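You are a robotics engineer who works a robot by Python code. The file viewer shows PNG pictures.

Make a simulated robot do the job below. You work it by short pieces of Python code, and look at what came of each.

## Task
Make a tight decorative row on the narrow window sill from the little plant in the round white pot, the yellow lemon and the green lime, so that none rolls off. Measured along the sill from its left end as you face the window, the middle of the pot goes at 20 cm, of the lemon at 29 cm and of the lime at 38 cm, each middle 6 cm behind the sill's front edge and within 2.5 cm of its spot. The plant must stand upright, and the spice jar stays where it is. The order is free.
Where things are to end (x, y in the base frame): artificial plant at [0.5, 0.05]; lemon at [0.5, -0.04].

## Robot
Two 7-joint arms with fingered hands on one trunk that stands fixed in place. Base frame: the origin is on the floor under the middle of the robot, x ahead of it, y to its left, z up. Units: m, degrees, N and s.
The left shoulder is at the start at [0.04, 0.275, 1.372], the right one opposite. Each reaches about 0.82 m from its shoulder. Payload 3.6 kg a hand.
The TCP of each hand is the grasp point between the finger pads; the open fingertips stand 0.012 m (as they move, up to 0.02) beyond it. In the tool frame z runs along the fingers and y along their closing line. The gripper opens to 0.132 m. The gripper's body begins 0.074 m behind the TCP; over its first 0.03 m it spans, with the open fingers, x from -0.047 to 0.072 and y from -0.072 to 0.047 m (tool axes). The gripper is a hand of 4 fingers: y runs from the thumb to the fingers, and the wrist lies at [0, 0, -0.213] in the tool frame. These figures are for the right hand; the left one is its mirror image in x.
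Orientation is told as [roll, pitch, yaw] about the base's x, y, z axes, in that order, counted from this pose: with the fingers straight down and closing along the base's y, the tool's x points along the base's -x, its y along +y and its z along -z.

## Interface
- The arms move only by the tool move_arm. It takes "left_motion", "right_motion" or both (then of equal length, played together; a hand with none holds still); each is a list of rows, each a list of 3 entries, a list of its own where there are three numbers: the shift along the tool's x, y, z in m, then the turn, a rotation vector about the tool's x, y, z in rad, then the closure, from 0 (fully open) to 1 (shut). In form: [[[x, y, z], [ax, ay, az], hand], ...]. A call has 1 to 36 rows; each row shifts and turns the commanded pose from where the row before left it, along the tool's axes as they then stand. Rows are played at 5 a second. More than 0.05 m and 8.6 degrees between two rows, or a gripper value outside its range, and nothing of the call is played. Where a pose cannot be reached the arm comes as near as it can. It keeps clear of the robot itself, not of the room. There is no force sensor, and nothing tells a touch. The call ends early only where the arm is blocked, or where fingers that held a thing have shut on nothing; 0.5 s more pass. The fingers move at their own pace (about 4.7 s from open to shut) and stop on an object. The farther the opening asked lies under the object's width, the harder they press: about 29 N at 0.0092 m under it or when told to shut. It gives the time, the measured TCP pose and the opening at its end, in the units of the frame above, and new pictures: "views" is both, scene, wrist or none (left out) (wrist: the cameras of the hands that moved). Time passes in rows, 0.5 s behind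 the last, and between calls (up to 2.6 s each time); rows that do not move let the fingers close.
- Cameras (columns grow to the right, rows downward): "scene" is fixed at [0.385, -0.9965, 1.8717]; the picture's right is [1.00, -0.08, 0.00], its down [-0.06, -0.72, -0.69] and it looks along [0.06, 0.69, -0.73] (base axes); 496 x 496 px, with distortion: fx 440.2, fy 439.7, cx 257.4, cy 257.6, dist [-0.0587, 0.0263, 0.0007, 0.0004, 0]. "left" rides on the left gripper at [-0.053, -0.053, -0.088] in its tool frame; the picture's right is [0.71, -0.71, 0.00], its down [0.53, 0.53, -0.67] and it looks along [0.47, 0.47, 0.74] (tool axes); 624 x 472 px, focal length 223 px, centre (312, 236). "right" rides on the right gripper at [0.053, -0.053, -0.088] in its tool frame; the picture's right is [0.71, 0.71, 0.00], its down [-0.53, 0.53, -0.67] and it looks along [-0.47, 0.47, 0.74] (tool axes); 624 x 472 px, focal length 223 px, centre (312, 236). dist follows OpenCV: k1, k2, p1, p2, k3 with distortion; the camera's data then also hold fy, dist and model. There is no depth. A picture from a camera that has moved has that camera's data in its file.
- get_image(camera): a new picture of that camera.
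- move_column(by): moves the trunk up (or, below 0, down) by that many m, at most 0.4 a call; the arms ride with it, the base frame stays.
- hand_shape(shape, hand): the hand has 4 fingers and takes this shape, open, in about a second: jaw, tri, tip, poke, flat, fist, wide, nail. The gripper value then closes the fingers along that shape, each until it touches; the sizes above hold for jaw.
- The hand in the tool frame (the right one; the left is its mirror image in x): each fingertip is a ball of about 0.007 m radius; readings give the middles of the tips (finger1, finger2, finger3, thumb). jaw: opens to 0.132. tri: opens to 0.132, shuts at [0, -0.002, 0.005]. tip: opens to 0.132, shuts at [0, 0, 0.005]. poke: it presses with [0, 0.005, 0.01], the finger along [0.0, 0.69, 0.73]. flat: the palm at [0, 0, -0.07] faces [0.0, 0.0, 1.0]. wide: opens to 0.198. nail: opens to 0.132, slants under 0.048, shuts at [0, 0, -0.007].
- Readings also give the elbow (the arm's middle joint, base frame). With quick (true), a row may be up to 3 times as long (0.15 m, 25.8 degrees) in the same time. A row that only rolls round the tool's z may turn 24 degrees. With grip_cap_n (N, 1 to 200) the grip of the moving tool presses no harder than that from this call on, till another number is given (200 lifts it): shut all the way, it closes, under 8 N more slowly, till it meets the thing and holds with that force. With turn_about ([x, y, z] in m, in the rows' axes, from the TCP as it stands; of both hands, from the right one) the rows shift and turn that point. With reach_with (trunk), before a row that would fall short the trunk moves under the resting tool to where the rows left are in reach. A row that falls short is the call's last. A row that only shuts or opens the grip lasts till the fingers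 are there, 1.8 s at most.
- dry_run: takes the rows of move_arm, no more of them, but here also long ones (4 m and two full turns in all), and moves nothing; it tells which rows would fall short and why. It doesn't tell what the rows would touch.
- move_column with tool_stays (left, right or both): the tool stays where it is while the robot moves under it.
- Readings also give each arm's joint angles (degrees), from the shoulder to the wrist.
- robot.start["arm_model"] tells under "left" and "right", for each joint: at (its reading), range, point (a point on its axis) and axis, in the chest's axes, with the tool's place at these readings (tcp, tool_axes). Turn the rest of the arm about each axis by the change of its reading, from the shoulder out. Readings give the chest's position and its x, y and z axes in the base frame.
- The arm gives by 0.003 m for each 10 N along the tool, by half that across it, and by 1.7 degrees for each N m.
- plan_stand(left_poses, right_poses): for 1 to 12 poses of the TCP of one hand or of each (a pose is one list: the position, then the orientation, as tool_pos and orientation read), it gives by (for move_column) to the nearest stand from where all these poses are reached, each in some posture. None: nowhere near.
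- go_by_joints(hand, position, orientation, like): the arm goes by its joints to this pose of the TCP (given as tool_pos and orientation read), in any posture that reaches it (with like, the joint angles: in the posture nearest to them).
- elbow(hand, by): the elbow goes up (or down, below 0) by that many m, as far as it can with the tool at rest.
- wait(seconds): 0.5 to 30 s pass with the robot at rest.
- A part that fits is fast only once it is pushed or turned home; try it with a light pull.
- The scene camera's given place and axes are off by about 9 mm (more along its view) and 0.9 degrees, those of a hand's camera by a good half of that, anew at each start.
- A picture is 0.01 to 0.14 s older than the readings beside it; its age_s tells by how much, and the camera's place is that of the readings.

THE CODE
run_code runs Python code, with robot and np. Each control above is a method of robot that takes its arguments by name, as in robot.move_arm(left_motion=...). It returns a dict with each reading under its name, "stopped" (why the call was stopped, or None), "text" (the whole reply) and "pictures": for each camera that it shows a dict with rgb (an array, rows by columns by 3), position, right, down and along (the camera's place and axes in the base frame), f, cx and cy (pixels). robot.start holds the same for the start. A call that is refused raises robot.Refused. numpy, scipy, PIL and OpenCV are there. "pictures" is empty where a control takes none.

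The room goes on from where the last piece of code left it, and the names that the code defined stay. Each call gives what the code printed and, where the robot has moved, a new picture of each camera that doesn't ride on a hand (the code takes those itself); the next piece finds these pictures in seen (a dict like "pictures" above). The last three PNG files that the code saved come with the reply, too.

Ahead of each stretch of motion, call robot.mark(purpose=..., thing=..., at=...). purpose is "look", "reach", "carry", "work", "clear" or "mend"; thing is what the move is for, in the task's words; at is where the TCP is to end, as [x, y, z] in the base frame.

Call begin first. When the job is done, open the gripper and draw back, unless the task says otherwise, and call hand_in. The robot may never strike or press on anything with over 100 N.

Request:
begin()

```text
The code runs in /workdir/runs/start0.
t: 0.0
left_tool_pos: [0.4191, -0.0292, 1.2817]
left_orientation: [-0.1, -0.1, 0.0]
left_finger_gap: 0.1316
left_shape: jaw
left_fingertips: [[-0.0727, 0.0, 0.0052], [0.0, 0.0727, 0.0043], [0.0735, -0.0006, 0.0054], [0.0002, -0.0727, 0.0049]]
left_joint angles: [105.2, 21.8, -70.3, 78.7, -75.0, 96.0, -10.0]
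left_elbow: [0.3381, 0.2452, 1.4579]
right_tool_pos: [0.2744, -0.4072, 1.3955]
right_orientation: [0.0, 0.0, 0.0]
right_finger_gap: 0.1319
right_shape: jaw
right_fingertips: [[0.0734, -0.0001, 0.0048], [0.0, 0.0721, 0.0056], [-0.0723, -0.0004, 0.0049], [0.0006, -0.0728, 0.0053]]
right_joint angles: [20.8, 136.2, 0.3, 113.0, -39.6, 92.5, 112.0]
right_elbow: [-0.0012, -0.4979, 1.5751]
trunk travel left (down, up): [-0.624, 0.052]
chest position: [0.0021, 0.0005, 1.3464]
chest axes: [[1.0, 0.0004, -0.0014], [-0.0004, 1.0, 0.0001], [0.0014, -0.0001, 1.0]]
at 0 s; pictures: scene
```

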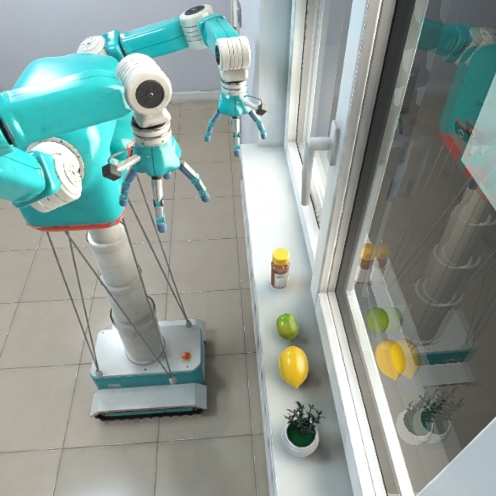

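```python
from PIL import Image
import cv2
print({k:v for k,v in robot.start.items() if k not in ('pictures','text')})
P={}
for c in ['scene','left','right']:
    r=robot.get_image(camera=c)
    p=r['pictures'][c]; P[c]=p
    print(c,{k:v for k,v in p.items() if k!='rgb'})
    im=Image.fromarray(p['rgb']); im=im.resize((im.width*2,im.height*2),Image.LANCZOS); im.save(f'{c}0.png')
```

```text
{'stopped': None, 't': 0.0, 'left_tool_pos': [0.4191, -0.0292, 1.2817], 'left_orientation': [-0.1, -0.1, 0.0], 'left_finger_gap': 0.1316, 'left_shape': 'jaw', 'left_fingertips': [[-0.0727, 0.0, 0.0052], [0.0, 0.0727, 0.0043], [0.0735, -0.0006, 0.0054], [0.0002, -0.0727, 0.0049]], 'left_joint angles': [105.2, 21.8, -70.3, 78.7, -75.0, 96.0, -10.0], 'left_elbow': [0.3381, 0.2452, 1.4579], 'right_tool_pos': [0.2744, -0.4072, 1.3955], 'right_orientation': [0.0, 0.0, 0.0], 'right_finger_gap': 0.1319, 'right_shape': 'jaw', 'right_fingertips': [[0.0734, -0.0001, 0.0048], [0.0, 0.0721, 0.0056], [-0.0723, -0.0004, 0.0049], [0.0006, -0.0728, 0.0053]], 'right_joint angles': [20.8, 136.2, 0.3, 113.0, -39.6, 92.5, 112.0], 'right_elbow': [-0.0012, -0.4979, 1.5751], 'trunk travel left (down, up)': [-0.624, 0.052], 'chest position': [0.0021, 0.0005, 1.3464], 'chest axes': [[1.0, 0.0004, -0.0014], [-0.0004, 1.0, 0.0001], [0.0014, -0.0001, 1.0]], 'arm_model': {'left': {'at': [105.18, 21.85, -70.3, 78.74, -75.02, 96.01, -10.03], 'range': [[-66.0, 170.0], [-23.0, 147.0], [-147.0, 147.0], [2.0, 144.0], [-164.0, 164.0], [-115.0, 115.0], [-172.0, 172.0]], 'point': [[0.0191, 0.2147, 0.0015], [0.0385, 0.2752, 0.0257], [0.1285, 0.2752, 0.0514], [0.3381, 0.2462, 0.1127], [0.3817, 0.1617, 0.13], [0.4157, -0.0301, 0.1505], [0.4158, -0.0301, 0.0955]], 'axis': [[0.0002, -0.9554, -0.2955], [-0.2624, -0.2852, 0.9219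], [-0.9618, -0.0005, -0.2739], [0.2736, -0.0546, -0.9603], [-0.1736, 0.9792, -0.1051], [0.9846, 0.1747, 0.0014], [-0.0014, 0.0001, 1.0]], 'slides': [False, False, False, False, False, False, False], 'tcp': [0.416, -0.0301, -0.0624], 'tool_axes': [[-1.0, -0.0005, -0.0014], [-0.0005, 1.0, -0.0001], [0.0014, -0.0001, -1.0]]}, 'right': {'at': [20.82, 136.16, 0.26, 113.03, -39.58, 92.5, 112.04], 'range': [[-66.0, 170.0], [-23.0, 147.0], [-147.0, 147.0], [2.0, 144.0], [-164.0, 164.0], [-115.0, 115.0], [-172.0, 172.0]], 'point': [[0.0191, -0.2145, 0.0015], [0.0262, -0.2821, 0.0028], [0.0101, -0.3478, 0.0675], [-0.0004, -0.498, 0.2284], [0.091, -0.4811, 0.255], [0.2724, -0.4078, 0.2639], [0.2725, -0.4078, 0.2089]], 'axis': [[-0.0002, -0.9553, 0.2956], [-0.9345, -0.105, -0.3402], [-0.1726, -0.7019, 0.691], [-0.3156, 0.704, 0.6363], [0.9263, 0.3742, 0.0454], [-0.3745, 0.9272, -0.0003], [0.0018, 0.0004, -1.0]], 'slides': [False, False, False, False, False, False, False], 'tcp': [0.2727, -0.4077, 0.051], 'tool_axes': [[-1.0, 0.0009, -0.0018], [0.0009, 1.0, 0.0004], [0.0018, 0.0004, -1.0]]}}}
scene {'position': array([ 0.385 , -0.9965,  1.8717]), 'right': array([ 0.9966, -0.0824,  0.    ]), 'down': array([-0.0598, -0.7232, -0.6881]), 'along': array([ 0.0567,  0.6857, -0.7256]), 'f': 440.2, 'cx': 257.4, 'cy': 257.6, 'fy': 439.7, 'dist': array([-0.0587,  0.0263,  0.0007,  0.0004,  0.    ]), 'model': 'radial', 'age_s': 0.03}
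left {'position': array([ 0.4717, -0.0827,  1.3689]), 'right': array([-7.065e-01, -7.077e-01,  7.000e-04]), 'down': array([-0.5265,  0.5263,  0.6677]), 'along': array([-0.4729,  0.4713, -0.7445]), 'f': 222.6, 'cx': 312.0, 'cy': 236.0, 'age_s': 0.033}
right {'position': array([ 0.2221, -0.4621,  1.4846]), 'right': array([-7.065e-01,  7.078e-01,  4.000e-04]), 'down': array([0.5268, 0.5254, 0.6681]), 'along': array([ 0.4727,  0.4722, -0.7441]), 'f': 222.6, 'cx': 312.0, 'cy': 236.0, 'age_s': 0.028}
at 0 s; pictures: scene0.png, left0.png, right0.png
```

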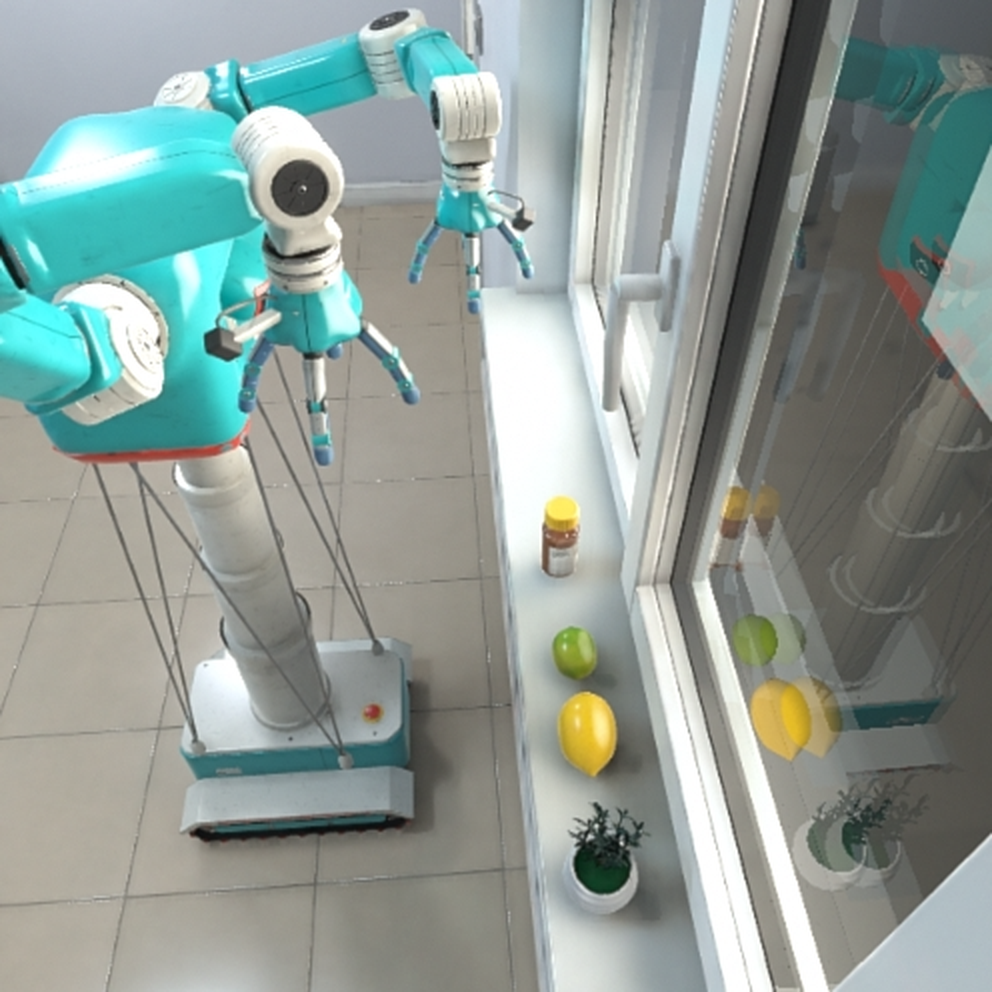

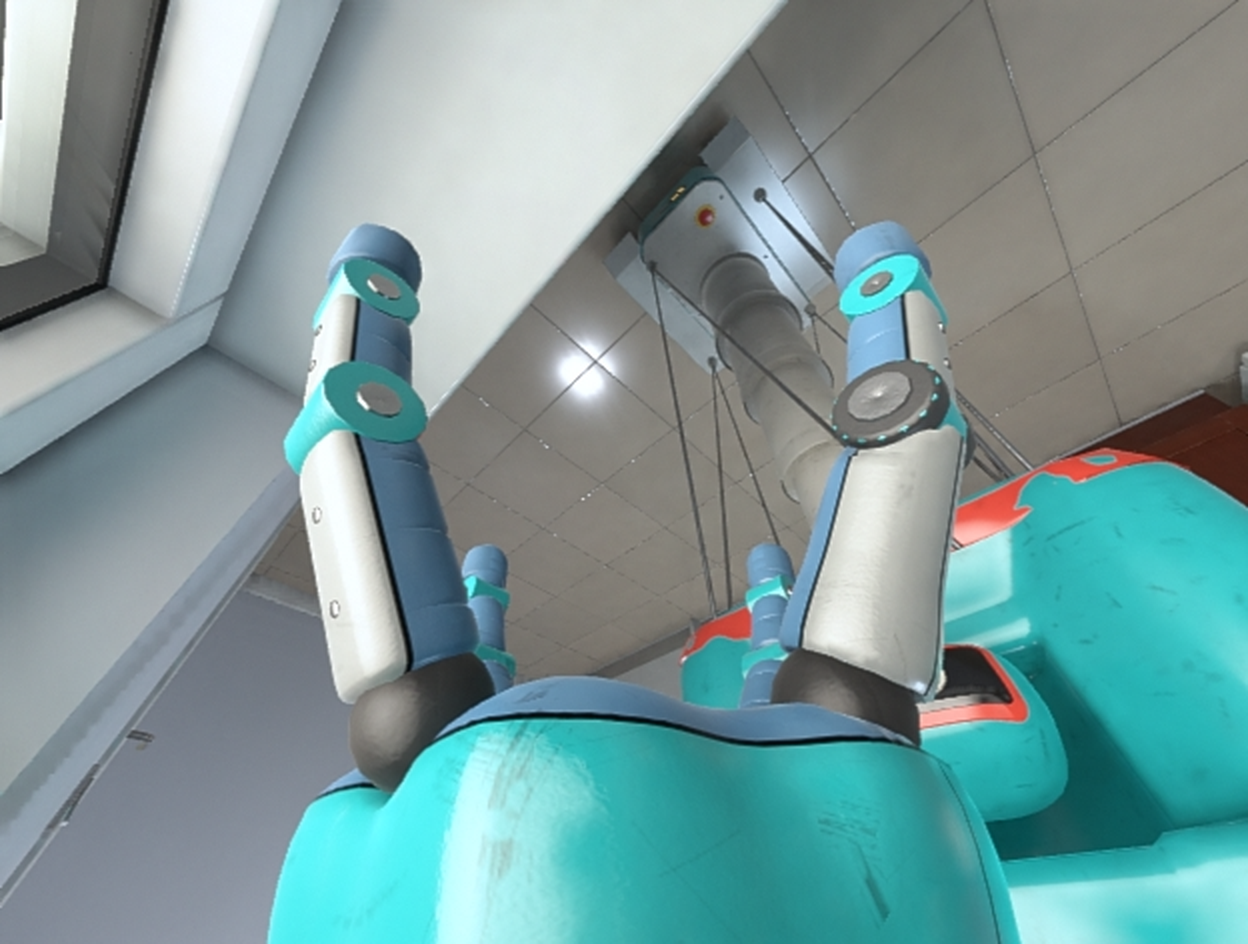

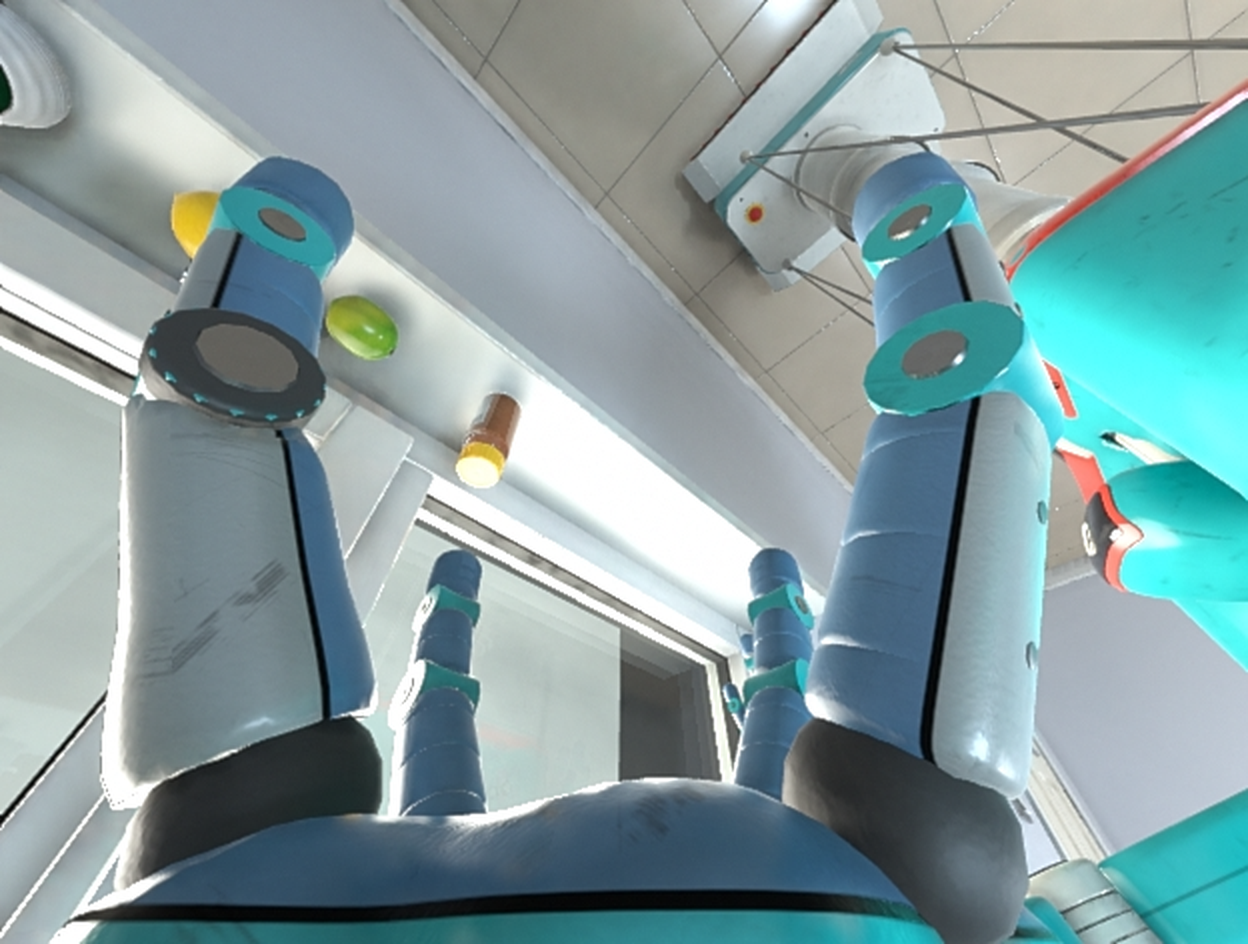

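```python
def ray(p,u,v):
    if 'dist' in p:
        K=np.array([[p['f'],0,p['cx']],[0,p['fy'],p['cy']],[0,0,1]])
        x,y=cv2.undistortPoints(np.array([[[u,v]]],float),K,np.array(p['dist']))[0,0]
    else:
        x,y=(u-p['cx'])/p['f'],(v-p['cy'])/p['f']
    d=x*np.array(p['right'])+y*np.array(p['down'])+np.array(p['along'])
    return np.array(p['position']),d/np.linalg.norm(d)
def proj(p,X):
    X=np.atleast_2d(np.array(X,float))-p['position']
    c=np.stack([X@p['right'],X@p['down'],X@p['along']],1)
    if 'dist' in p:
        K=np.array([[p['f'],0,p['cx']],[0,p['fy'],p['cy']],[0,0,1]])
        return cv2.projectPoints(c,np.zeros(3),np.zeros(3),K,np.array(p['dist']))[0][:,0]
    return np.stack([p['cx']+p['f']*c[:,0]/c[:,2],p['cy']+p['f']*c[:,1]/c[:,2]],1)
def onz(p,u,v,z):
    o,d=ray(p,u,v); return o+d*(z-o[2])/d[2]
def onx(p,u,v,x):
    o,d=ray(p,u,v); return o+d*(x-o[0])/d[0]
def tri(*obs):
    A=np.zeros((3,3));b=np.zeros(3);rs=[]
    for p,u,v in obs:
        o,d=ray(p,u,v);M=np.eye(3)-np.outer(d,d);A+=M;b+=M@o;rs.append((o,M))
    X=np.linalg.solve(A,b)
    return X,[np.linalg.norm(M@(X-o)) for o,M in rs]
from PIL import ImageDraw
def crop(p,box,s,name,grid=10,pts=None):
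    im=Image.fromarray(p['rgb']).crop(box).resize(((box[2]-box[0])*s,(box[3]-box[1])*s),Image.BICUBIC)
    d=ImageDraw.Draw(im)
    for u in range((box[0]//grid+1)*grid,box[2],grid):
        x=(u-box[0]+.5)*s; d.line([x,0,x,8],fill='red'); d.text((x+2,8),str(u),fill='red')
    for v in range((box[1]//grid+1)*grid,box[3],grid):
        y=(v-box[1]+.5)*s; d.line([0,y,8,y],fill='red'); d.text((10,y-5),str(v),fill='red')
    for u in range((box[0]//grid+1)*grid,box[2],grid):
        for v in range((box[1]//grid+1)*grid,box[3],grid):
            x=(u-box[0]+.5)*s;y=(v-box[1]+.5)*s; d.point((x,y),fill='red');d.point((x+1,y),fill='red')
    if pts is not None:
        for u,v in pts:
            x=(u-box[0]+.5)*s;y=(v-box[1]+.5)*s; d.ellipse([x-2,y-2,x+2,y+2],fill='magenta')
    im.save(name)
np.set_printoptions(precision=4,suppress=True)
crop(P['scene'],(240,230,350,400),7,'a.png')
crop(P['scene'],(250,380,370,496),8,'b.png')
crop(P['right'],(0,0,300,280),4,'c.png',grid=20)
print(tri((P['scene'],281,255),(P['right'],239.5,235)))
print(tri((P['scene'],287,326),(P['right'],181,163.5)))
```

```text
(array([ 0.4845, -0.3709,  1.2088]), [np.float64(0.0035428863955552295), np.float64(0.003542886395554983)])
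(array([ 0.4825, -0.5015,  1.1406]), [np.float64(0.0038529405364501525), np.float64(0.0038529405364498815)])
at 0 s; pictures: a.png, b.png, c.png
```

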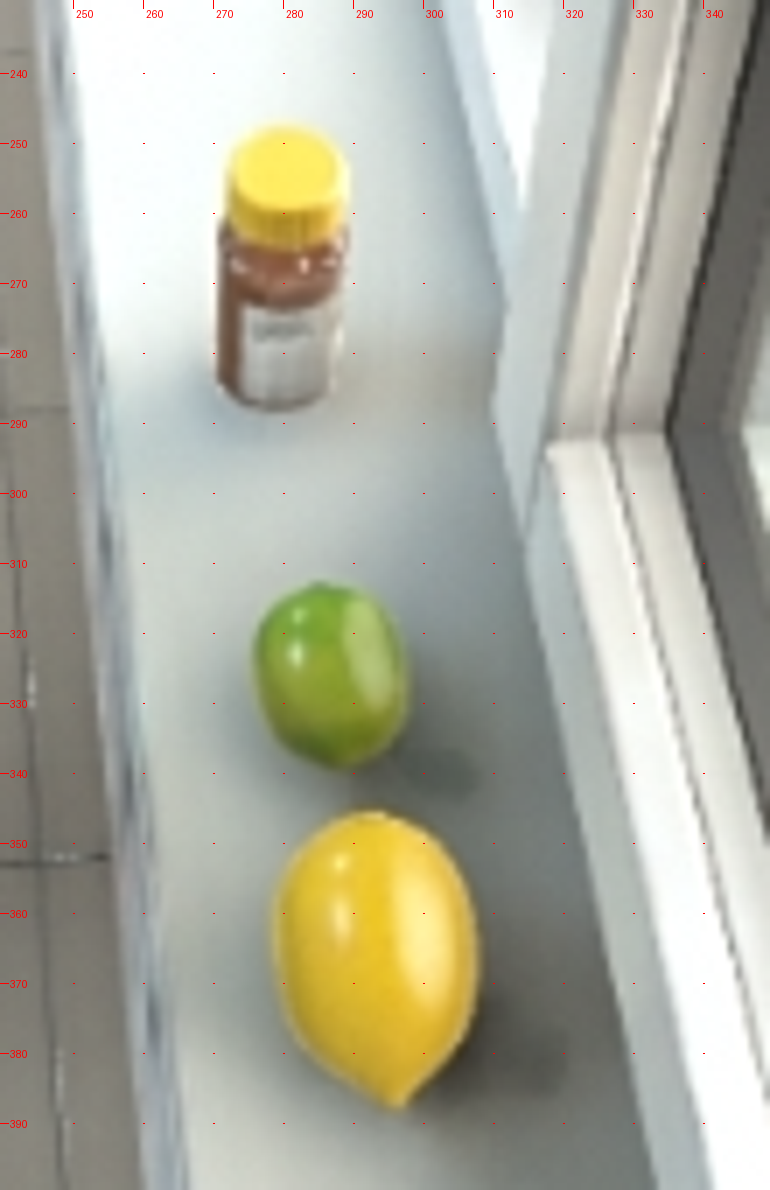

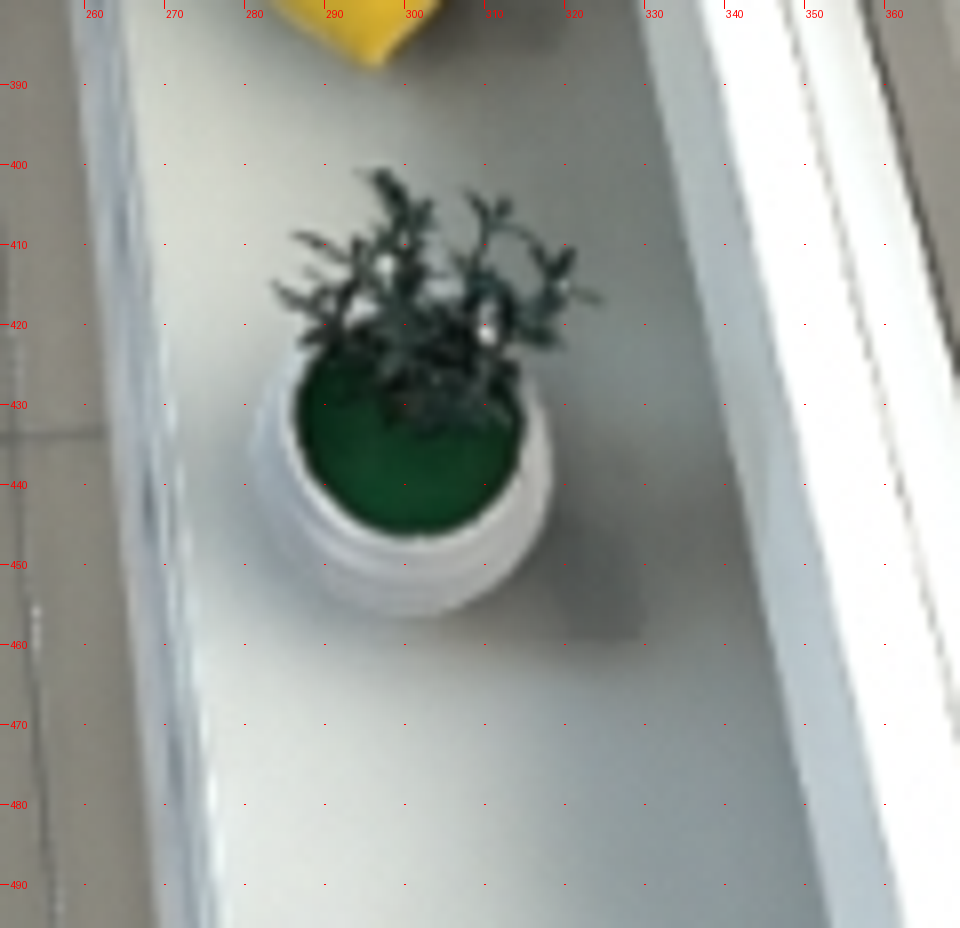

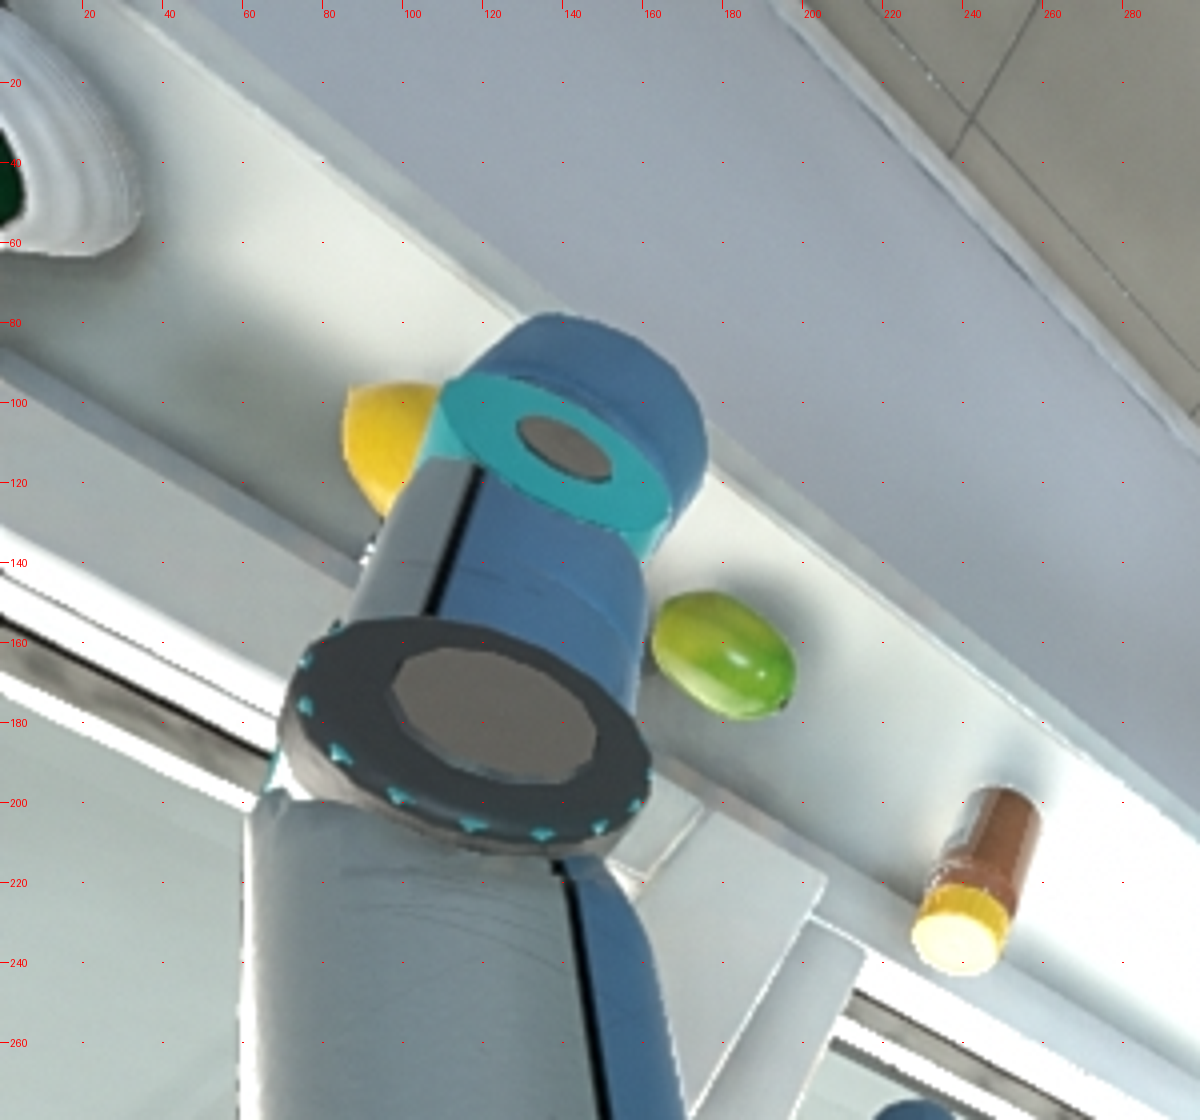

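```python
S,L,R=P['scene'],P['left'],P['right']
for z in (1.10,1.11,1.12,1.13):
    print('z',z)
    print(' scene front',[onz(S,u,v,z) for u,v in [(250,240),(256,290),(262.5,360),(271,430),(277,490)]])
    print(' right front',[onz(R,u,v,z) for u,v in [(60,23.5),(120,71),(200,135),(280,197)]])
    print(' left front',[onz(L,u/2,v/2,z) for u,v in [(785,0),(640,180),(435,418)]])
    print(' scene back',[onz(S,u,v,z) for u,v in [(303,240),(311,270),(316,310),(330,385),(353,490)]])
    print(' right back',[onz(R,u,v,z) for u,v in [(0,86),(88,138),(220,218)]])
    print(' left back',[onz(L,u/2,v/2,z) for u,v in [(340,0),(209,343),(300,395)]])
crop(S,(100,90,280,250),6,'a.png')
crop(S,(230,60,380,300),5,'b.png')
crop(L,(0,0,300,300),4,'c.png',grid=20)
```

```text
z 1.1
 scene front [array([ 0.4318, -0.2049,  1.1   ]), array([ 0.4338, -0.3676,  1.1   ]), array([ 0.4323, -0.5473,  1.1   ]), array([ 0.4345, -0.6891,  1.1   ]), array([ 0.434 , -0.7888,  1.1   ])]
 right front [array([ 0.4362, -0.6932,  1.1   ]), array([ 0.4367, -0.6258,  1.1   ]), array([ 0.4384, -0.507 ,  1.1   ]), array([ 0.4373, -0.3378,  1.1   ])]
 left front [array([ 0.4402, -0.1461,  1.1   ]), array([ 0.4369, -0.0598,  1.1   ]), array([0.4362, 0.1478, 1.1   ])]
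 scene back [array([ 0.5645, -0.2158,  1.1   ]), array([ 0.5678, -0.3178,  1.1   ]), array([ 0.5593, -0.4343,  1.1   ]), array([ 0.5554, -0.6121,  1.1   ]), array([ 0.5572, -0.7997,  1.1   ])]
 right back [array([ 0.5787, -0.7434,  1.1   ]), array([ 0.5745, -0.6366,  1.1   ]), array([ 0.57 , -0.396,  1.1  ])]
 left back [array([ 0.5709, -0.0152,  1.1   ]), array([0.5686, 0.1976, 1.1   ]), array([0.5131, 0.1971, 1.1   ])]
z 1.11
 scene front [array([ 0.4312, -0.2152,  1.11  ]), array([ 0.4332, -0.3757,  1.11  ]), array([ 0.4317, -0.5531,  1.11  ]), array([ 0.4339, -0.6931,  1.11  ]), array([ 0.4334, -0.7915,  1.11  ])]
 right front [array([ 0.4307, -0.6872,  1.11  ]), array([ 0.4311, -0.6216,  1.11  ]), array([ 0.4328, -0.5058,  1.11  ]), array([ 0.4317, -0.341 ,  1.11  ])]
 left front [array([ 0.4414, -0.1438,  1.11  ]), array([ 0.4382, -0.0607,  1.11  ]), array([0.4375, 0.1392, 1.11  ])]
 scene back [array([ 0.5622, -0.226 ,  1.11  ]), array([ 0.5654, -0.3266,  1.11  ]), array([ 0.557 , -0.4416,  1.11  ]), array([ 0.5532, -0.617 ,  1.11  ]), array([ 0.555 , -0.8022,  1.11  ])]
 right back [array([ 0.5695, -0.7361,  1.11  ]), array([ 0.5654, -0.6321,  1.11  ]), array([ 0.5609, -0.3977,  1.11  ])]
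 left back [array([ 0.5672, -0.0177,  1.11  ]), array([0.565 , 0.1872, 1.11  ]), array([0.5115, 0.1867, 1.11  ])]
z 1.12
 scene front [array([ 0.4306, -0.2254,  1.12  ]), array([ 0.4326, -0.3839,  1.12  ]), array([ 0.431, -0.559,  1.12 ]), array([ 0.4333, -0.697 ,  1.12  ]), array([ 0.4328, -0.7942,  1.12  ])]
 right front [array([ 0.4251, -0.6812,  1.12  ]), array([ 0.4255, -0.6173,  1.12  ]), array([ 0.4272, -0.5047,  1.12  ]), array([ 0.4261, -0.3442,  1.12  ])]
 left front [array([ 0.4425, -0.1414,  1.12  ]), array([ 0.4395, -0.0615,  1.12  ]), array([0.4388, 0.1307, 1.12  ])]
 scene back [array([ 0.5599, -0.2361,  1.12  ]), array([ 0.563 , -0.3354,  1.12  ]), array([ 0.5548, -0.4489,  1.12  ]), array([ 0.551, -0.622,  1.12 ]), array([ 0.5528, -0.8048,  1.12  ])]
 right back [array([ 0.5602, -0.7288,  1.12  ]), array([ 0.5562, -0.6276,  1.12  ]), array([ 0.5519, -0.3994,  1.12  ])]
 left back [array([ 0.5635, -0.0202,  1.12  ]), array([0.5614, 0.1768, 1.12  ]), array([0.51  , 0.1763, 1.12  ])]
z 1.13
 scene front [array([ 0.43  , -0.2357,  1.13  ]), array([ 0.4319, -0.392 ,  1.13  ]), array([ 0.4304, -0.5648,  1.13  ]), array([ 0.4326, -0.701 ,  1.13  ]), array([ 0.4321, -0.7969,  1.13  ])]
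 right front [array([ 0.4195, -0.6752,  1.13  ]), array([ 0.4199, -0.6131,  1.13  ]), array([ 0.4216, -0.5035,  1.13  ]), array([ 0.4205, -0.3475,  1.13  ])]
 left front [array([ 0.4437, -0.1391,  1.13  ]), array([ 0.4408, -0.0624,  1.13  ]), array([0.4401, 0.1221, 1.13  ])]
 scene back [array([ 0.5576, -0.2462,  1.13  ]), array([ 0.5607, -0.3442,  1.13  ]), array([ 0.5525, -0.4562,  1.13  ]), array([ 0.5488, -0.627 ,  1.13  ]), array([ 0.5505, -0.8073,  1.13  ])]
 right back [array([ 0.5509, -0.7215,  1.13  ]), array([ 0.547, -0.623,  1.13 ]), array([ 0.5429, -0.4012,  1.13  ])]
 left back [array([ 0.5598, -0.0227,  1.13  ]), array([0.5578, 0.1663, 1.13  ]), array([0.5084, 0.1659, 1.13  ])]
at 0 s; pictures: a.png, b.png, c.png
```

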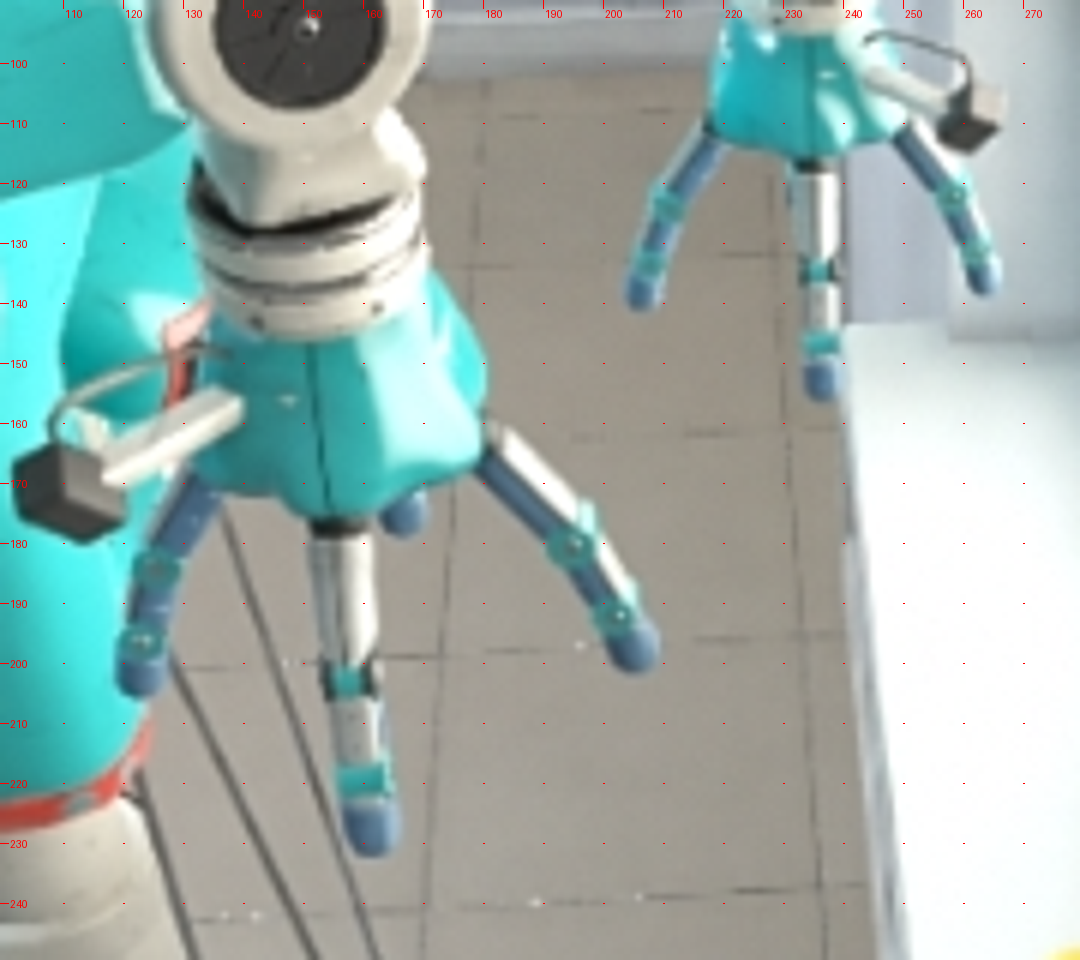

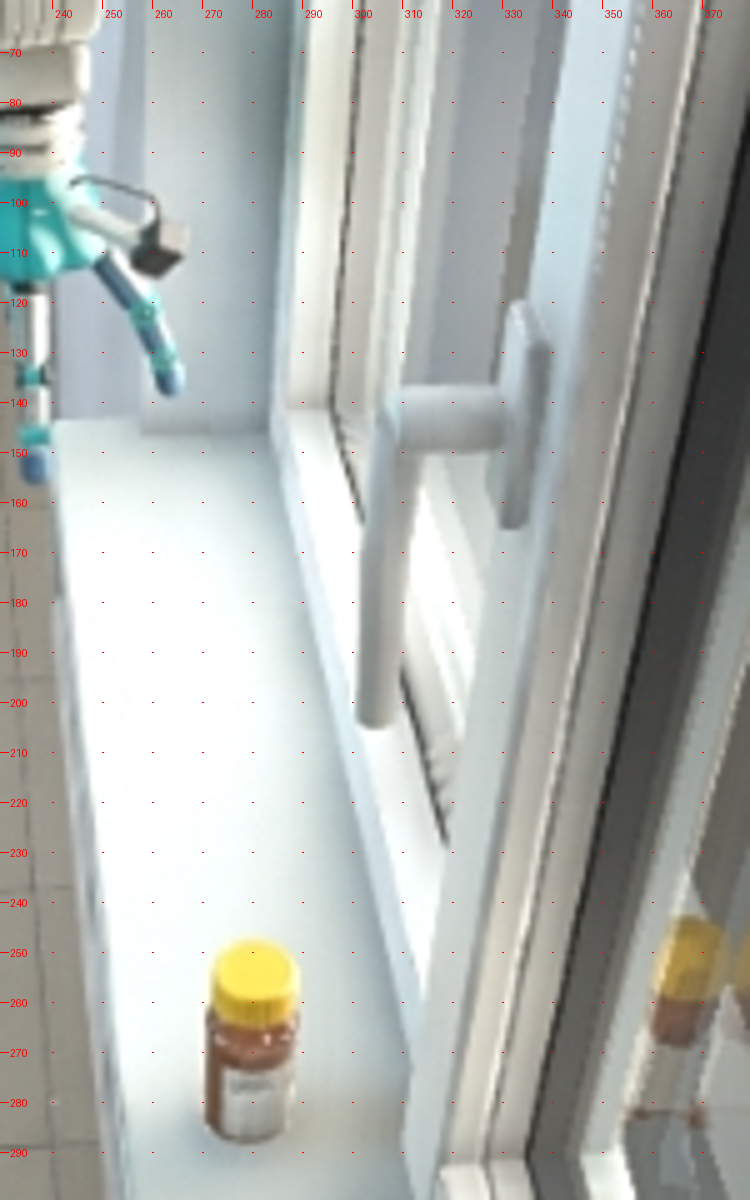

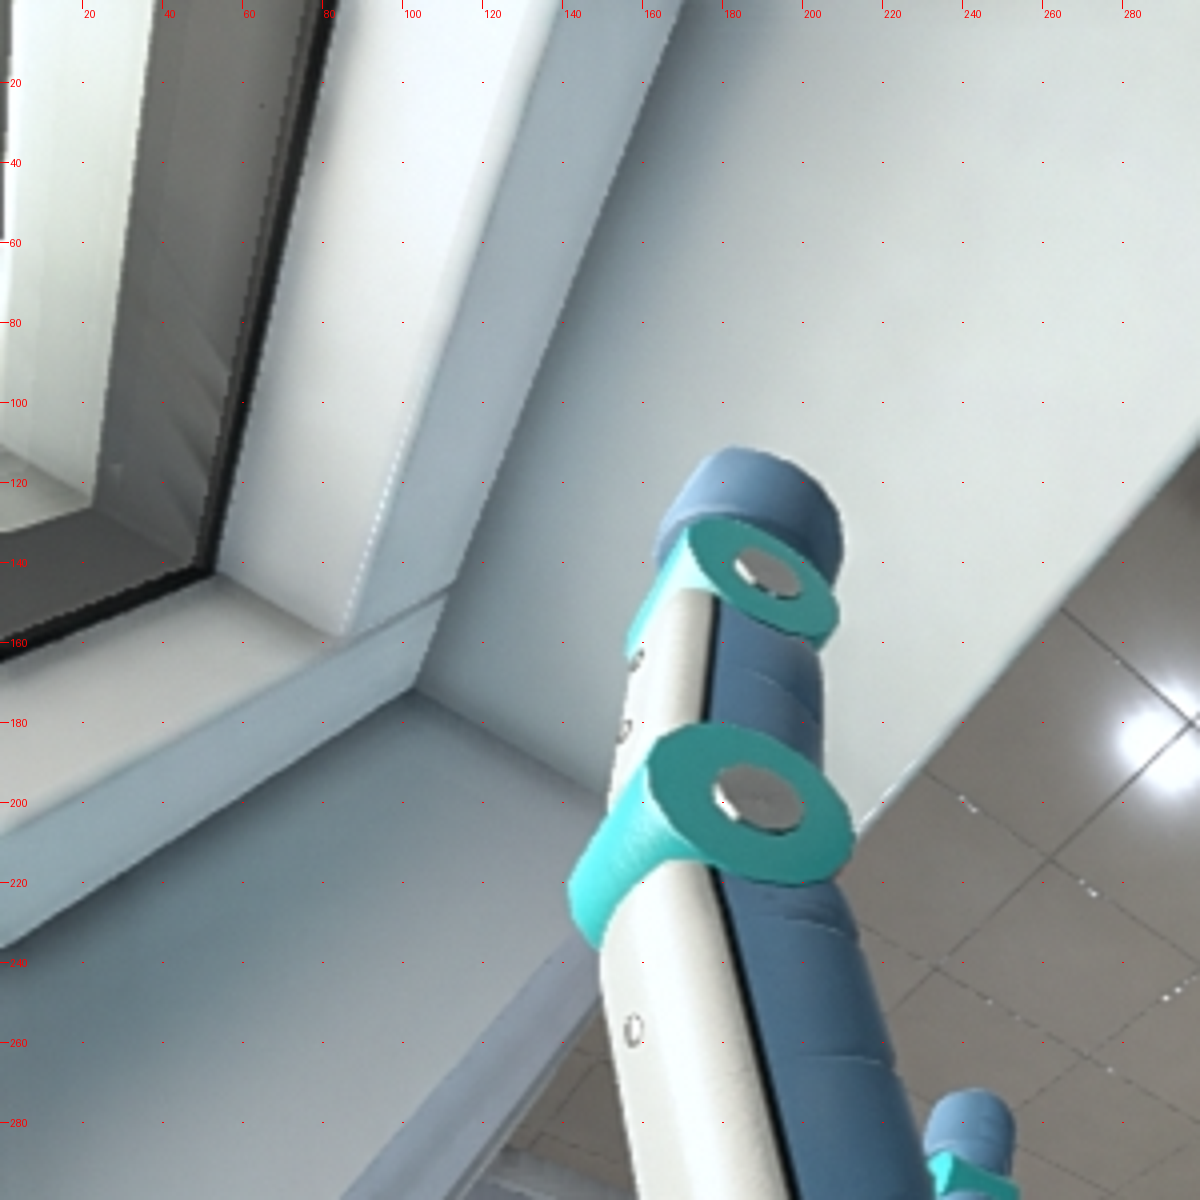

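```python
crop(S,(60,300,280,496),5,'a.png')
crop(R,(220,0,520,200),4,'b.png',grid=20)
crop(L,(260,20,480,220),5,'c.png',grid=10)
```

```text
at 0 s; pictures: a.png, b.png, c.png
```

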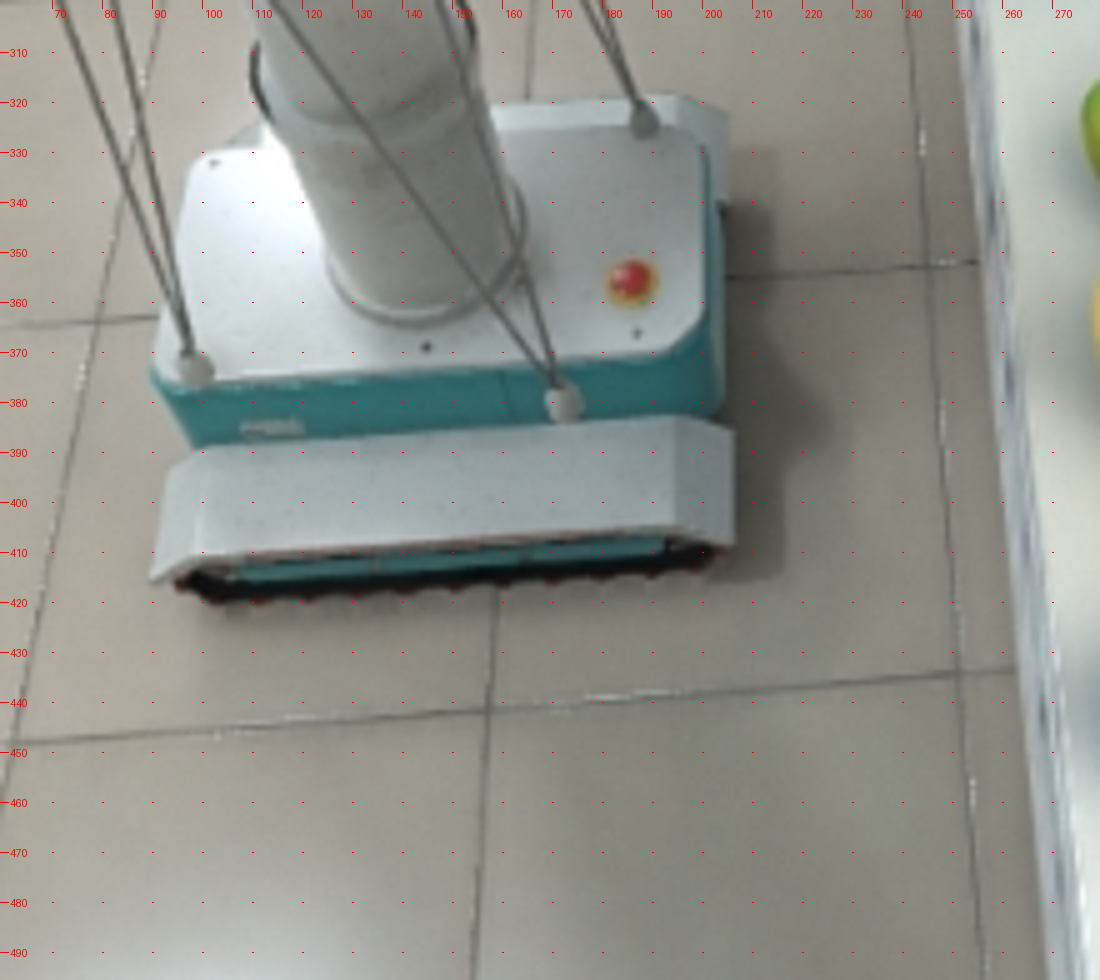

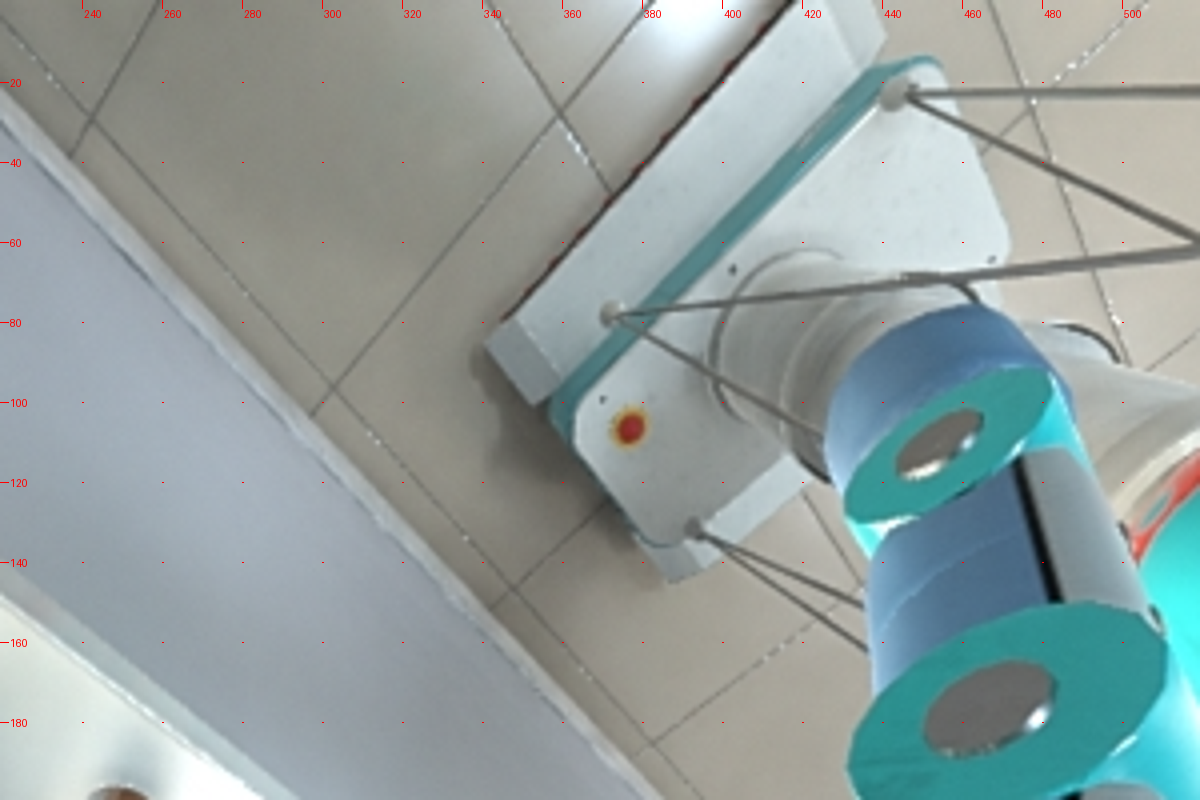

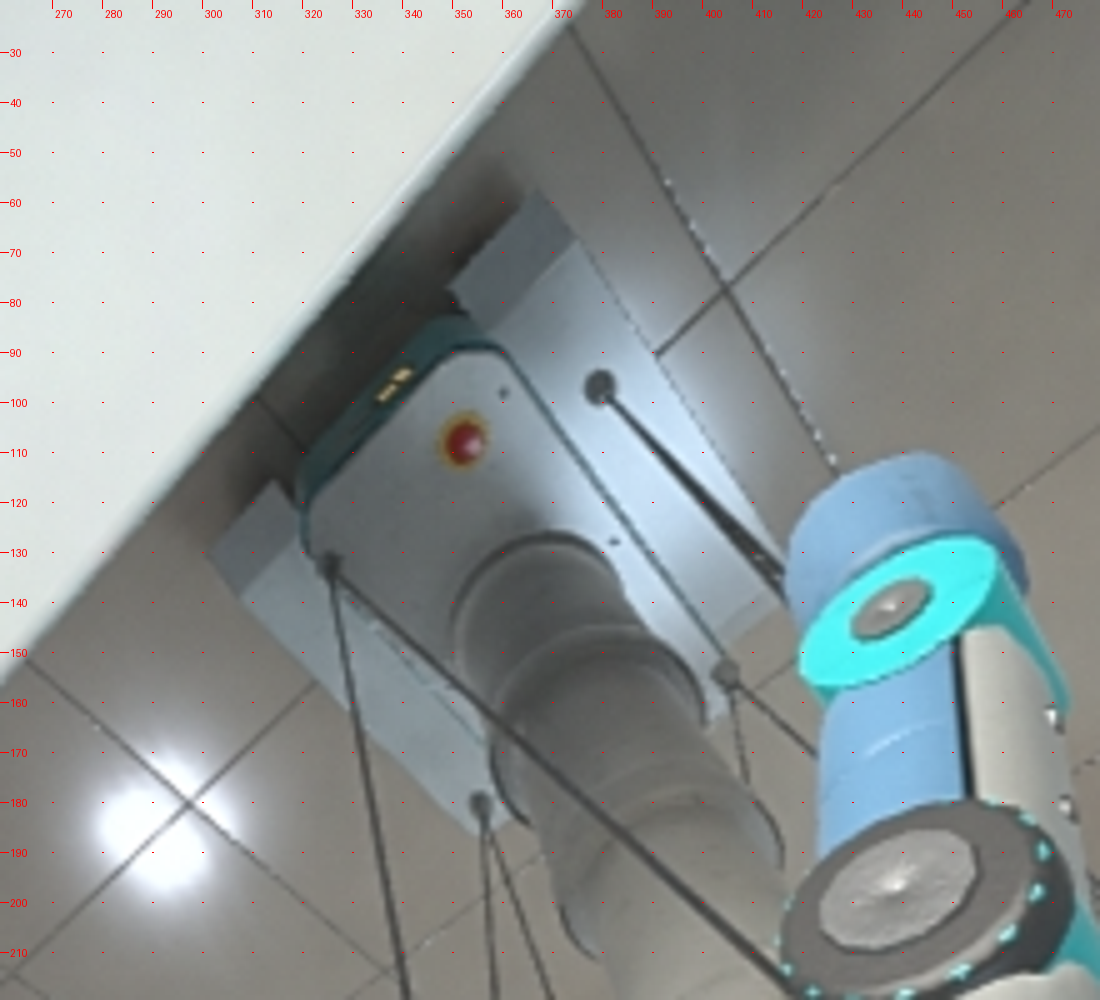

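```python
from scipy.spatial.transform import Rotation as Rot
from scipy.optimize import least_squares
R0=np.diag([-1.,1,-1])
def ori2R(o): return Rot.from_euler('xyz',o,degrees=True).as_matrix()@R0
def R2ori(Rm): return Rot.from_matrix(Rm@R0.T).as_euler('xyz',degrees=True)
def adj(p,e):
    M=np.stack([p['right'],p['down'],p['along']],1)
    U,_,Vt=np.linalg.svd(M);M=U@Vt
    M2=M@Rot.from_rotvec(e[3:]).as_matrix()
    q=dict(p);q['position']=np.array(p['position'])+M@e[:3];q['right'],q['down'],q['along']=M2.T
    return q
st=robot.start
def tips(r,h): return np.array(r[h+'_tool_pos'])+np.array(r[h+'_fingertips'])@ori2R(r[h+'_orientation']).T
tr,tl=tips(st,'right'),tips(st,'left')
print(proj(S,tr),proj(S,tl)); print(proj(R,tr),proj(L,tl))
known=[('S',tr[0],(123,201.7)),('S',tr[1],(166.6,175.3)),('S',tr[2],(205,197.6)),('S',tr[3],(161.3,228)),
       ('S',tl[0],(263.5,136)),('S',tl[2],(206.3,138.4)),('S',tl[3],(236.3,153.4))]
free=[{'S':(187,366),'R':(370,99.3),'L':(360.3,98)},
      {'S':(144.8,368.8),'R':(402.7,66.8),'L':(382.4,127.8)},
      {'S':(102.3,332),'R':(467.4,64.3)},
      {'S':(172,380),'R':(372.5,77.7),'L':(379.5,96.6)},
      {'S':(188.3,324),'R':(392.8,131.3),'L':(325.3,132.7)},
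      {'S':(98.7,373.2),'R':(443.6,23.3),'L':(404.7,154.2)},
      {'S':(280.5,253.7),'R':(238.3,235.2)},
      {'S':(286.8,326),'R':(180.3,163.2)},
      {'S':(296,387),'R':(87,97.3)},
      {'S':(283.7,146),'L':(103,171.5)}]
floor=[{'S':(157.3,441.3),'R':(359,28.5),'L':(405,77.3)},
       {'S':(251,434.2),'R':(302.7,96.3)},
       {'S':(245,352.6),'R':(347.7,146.2)},
       {'S':(79.3,363.8)},{'S':(62.7,447.7)}]
floor=floor[:3]
front={'S':[(250,240),(256,290),(262.5,360),(271,430),(277,490)],'R':[(60,23.5),(120,71),(200,135),(280,197)],'L':[(372,20),(330,68),(260,152)]}
back={'S':[(303,240),(316,310),(330,385),(353,490)],'L':[(170,0),(113,144)]}
def res(x):
    C={'S':adj(S,x[0:6]),'R':adj(R,x[6:12]),'L':adj(L,x[12:18])}
    r=[x[0:3]/.006,x[3:6]/.01,x[6:9]/.003,x[9:12]/.006,x[12:15]/.003,x[15:18]/.006]
    for c,X,uv in known: r.append((proj(C[c],X)[0]-uv)/.7)
    zs,xf,xb=x[18:21];k=21
    for f in free:
        for c,uv in f.items(): r.append((proj(C[c],x[k:k+3])[0]-uv)/.6)
        k+=3
    for f in floor:
        for c,uv in f.items(): r.append((proj(C[c],[x[k],x[k+1],0])[0]-uv)/.5)
        k+=2
    for c,l in front.items():
        for u,v in l: r.append([(onz(C[c],u,v,zs)[0]-xf)/.003])
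    for c,l in back.items():
        for u,v in l: r.append([(onz(C[c],u,v,zs)[0]-xb)/.006])
    return np.concatenate(r)
C0={'S':S,'R':R,'L':L}
x0=np.concatenate([np.zeros(18),[1.1,.44,.567]]+[tri(*[(C0[c],*uv) for c,uv in f.items()])[0] for f in free]+[onz(S,*f['S'],0)[:2] for f in floor])
sol=least_squares(res,x0,x_scale=.01);x=sol.x
sd=np.sqrt(np.diag(np.linalg.inv(sol.jac.T@sol.jac)))
print(sol.cost,len(sol.fun));print(x[:18].reshape(3,6),x[18:21],sd[18:21]);print(x[21:21+3*len(free)].reshape(-1,3));print(sd[21:21+3*len(free)].reshape(-1,3));print(x[21+3*len(free):].reshape(-1,2));print(sol.fun.round(1))
eS,eR,eL=x[0:6],x[6:12],x[12:18]
Sa,Ra,La=adj(S,eS),adj(R,eR),adj(L,eL)
```

```text
[[120.8407 208.1466]
 [166.8331 180.6243]
 [206.6673 203.5019]
 [160.8787 235.2597]] [[268.0552 139.7717]
 [237.6751 125.9994]
 [209.7525 142.7324]
 [240.6813 157.2757]]
[[451.251  119.0649]
 [387.8979 280.4867]
 [240.7288 281.3213]
 [184.9044 119.2192]] [[174.5147 119.829 ]
 [235.8154 284.0412]
 [386.7658 282.8255]
 [446.074  120.6587]]
30.332436518829986 114
[[-0.0017  0.0031 -0.029  -0.0127  0.0108 -0.0052]
 [ 0.0009  0.0003  0.004  -0.0038  0.0003  0.0081]
 [-0.0005  0.0018 -0.0023  0.0028 -0.0035 -0.001 ]] [1.0887 0.4419 0.5737] [0.0047 0.0018 0.0032]
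[[ 0.1855 -0.0902  0.2395]
 [ 0.0101 -0.0901  0.2379]
 [-0.1961  0.1069  0.2381]
 [ 0.1279 -0.1527  0.2417]
 [ 0.1883  0.1153  0.2452]
 [-0.1776 -0.0999  0.243 ]
 [ 0.4965 -0.3679  1.1927]
 [ 0.497  -0.5038  1.1136]
 [ 0.4967 -0.6409  1.1092]
 [ 0.5853  0.2362  1.0685]]
[[0.0043 0.0043 0.0071]
 [0.0046 0.0045 0.0073]
 [0.0083 0.0128 0.0214]
 [0.0044 0.0041 0.0067]
 [0.0044 0.0054 0.0085]
 [0.0052 0.0047 0.0077]
 [0.0018 0.0029 0.0035]
 [0.0018 0.0022 0.0035]
 [0.0019 0.0021 0.0033]
 [0.0037 0.014  0.0107]]
[[ 0.0388 -0.3052]
 [ 0.4386 -0.3062]
 [ 0.4391  0.0961]]
[-0.3  0.5 -4.8 -1.3  1.1 -0.5  0.3  0.1  1.3 -0.6  0.1  1.4 -0.2  0.6
 -0.8  0.5 -0.6 -0.2 -1.6  0.1 -0.6  0.1 -0.1  0.3 -0.6  0.2  1.2 -0.3
  1.4 -0.2  1.8 -0.9 -0.2 -0.1  0.3 -0.1 -0.2 -0.5 -0.3  0.1 -0.3  0.3
  0.1  0.1 -1.2 -0.1 -0.8  0.4  0.6  0.5  0.3  0.5  0.5  0.5 -0.1  0.2
  0.2  0.3  0.1 -0.1 -0.5  0.2 -0.5  0.4  0.2  0.5  0.2 -0.4 -0.  -0.3
  0.  -0.   0.  -0.  -0.3  0.2 -0.1  0.3 -1.1  0.8 -0.4  0.   0.4 -0.3
  0.6 -0.7 -0.5 -0.6  0.7  0.1  0.8 -0.5  0.2 -0.2  0.  -0.4 -0.4  0.1
 -0.6  0.1 -0.2 -0.8 -0.4  0.6  0.7  0.1  0.5  0.2  0.6 -0.3 -1.  -0.7
  0.7  0.8]
at 0 s; pictures: none, as the robot has not moved
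```

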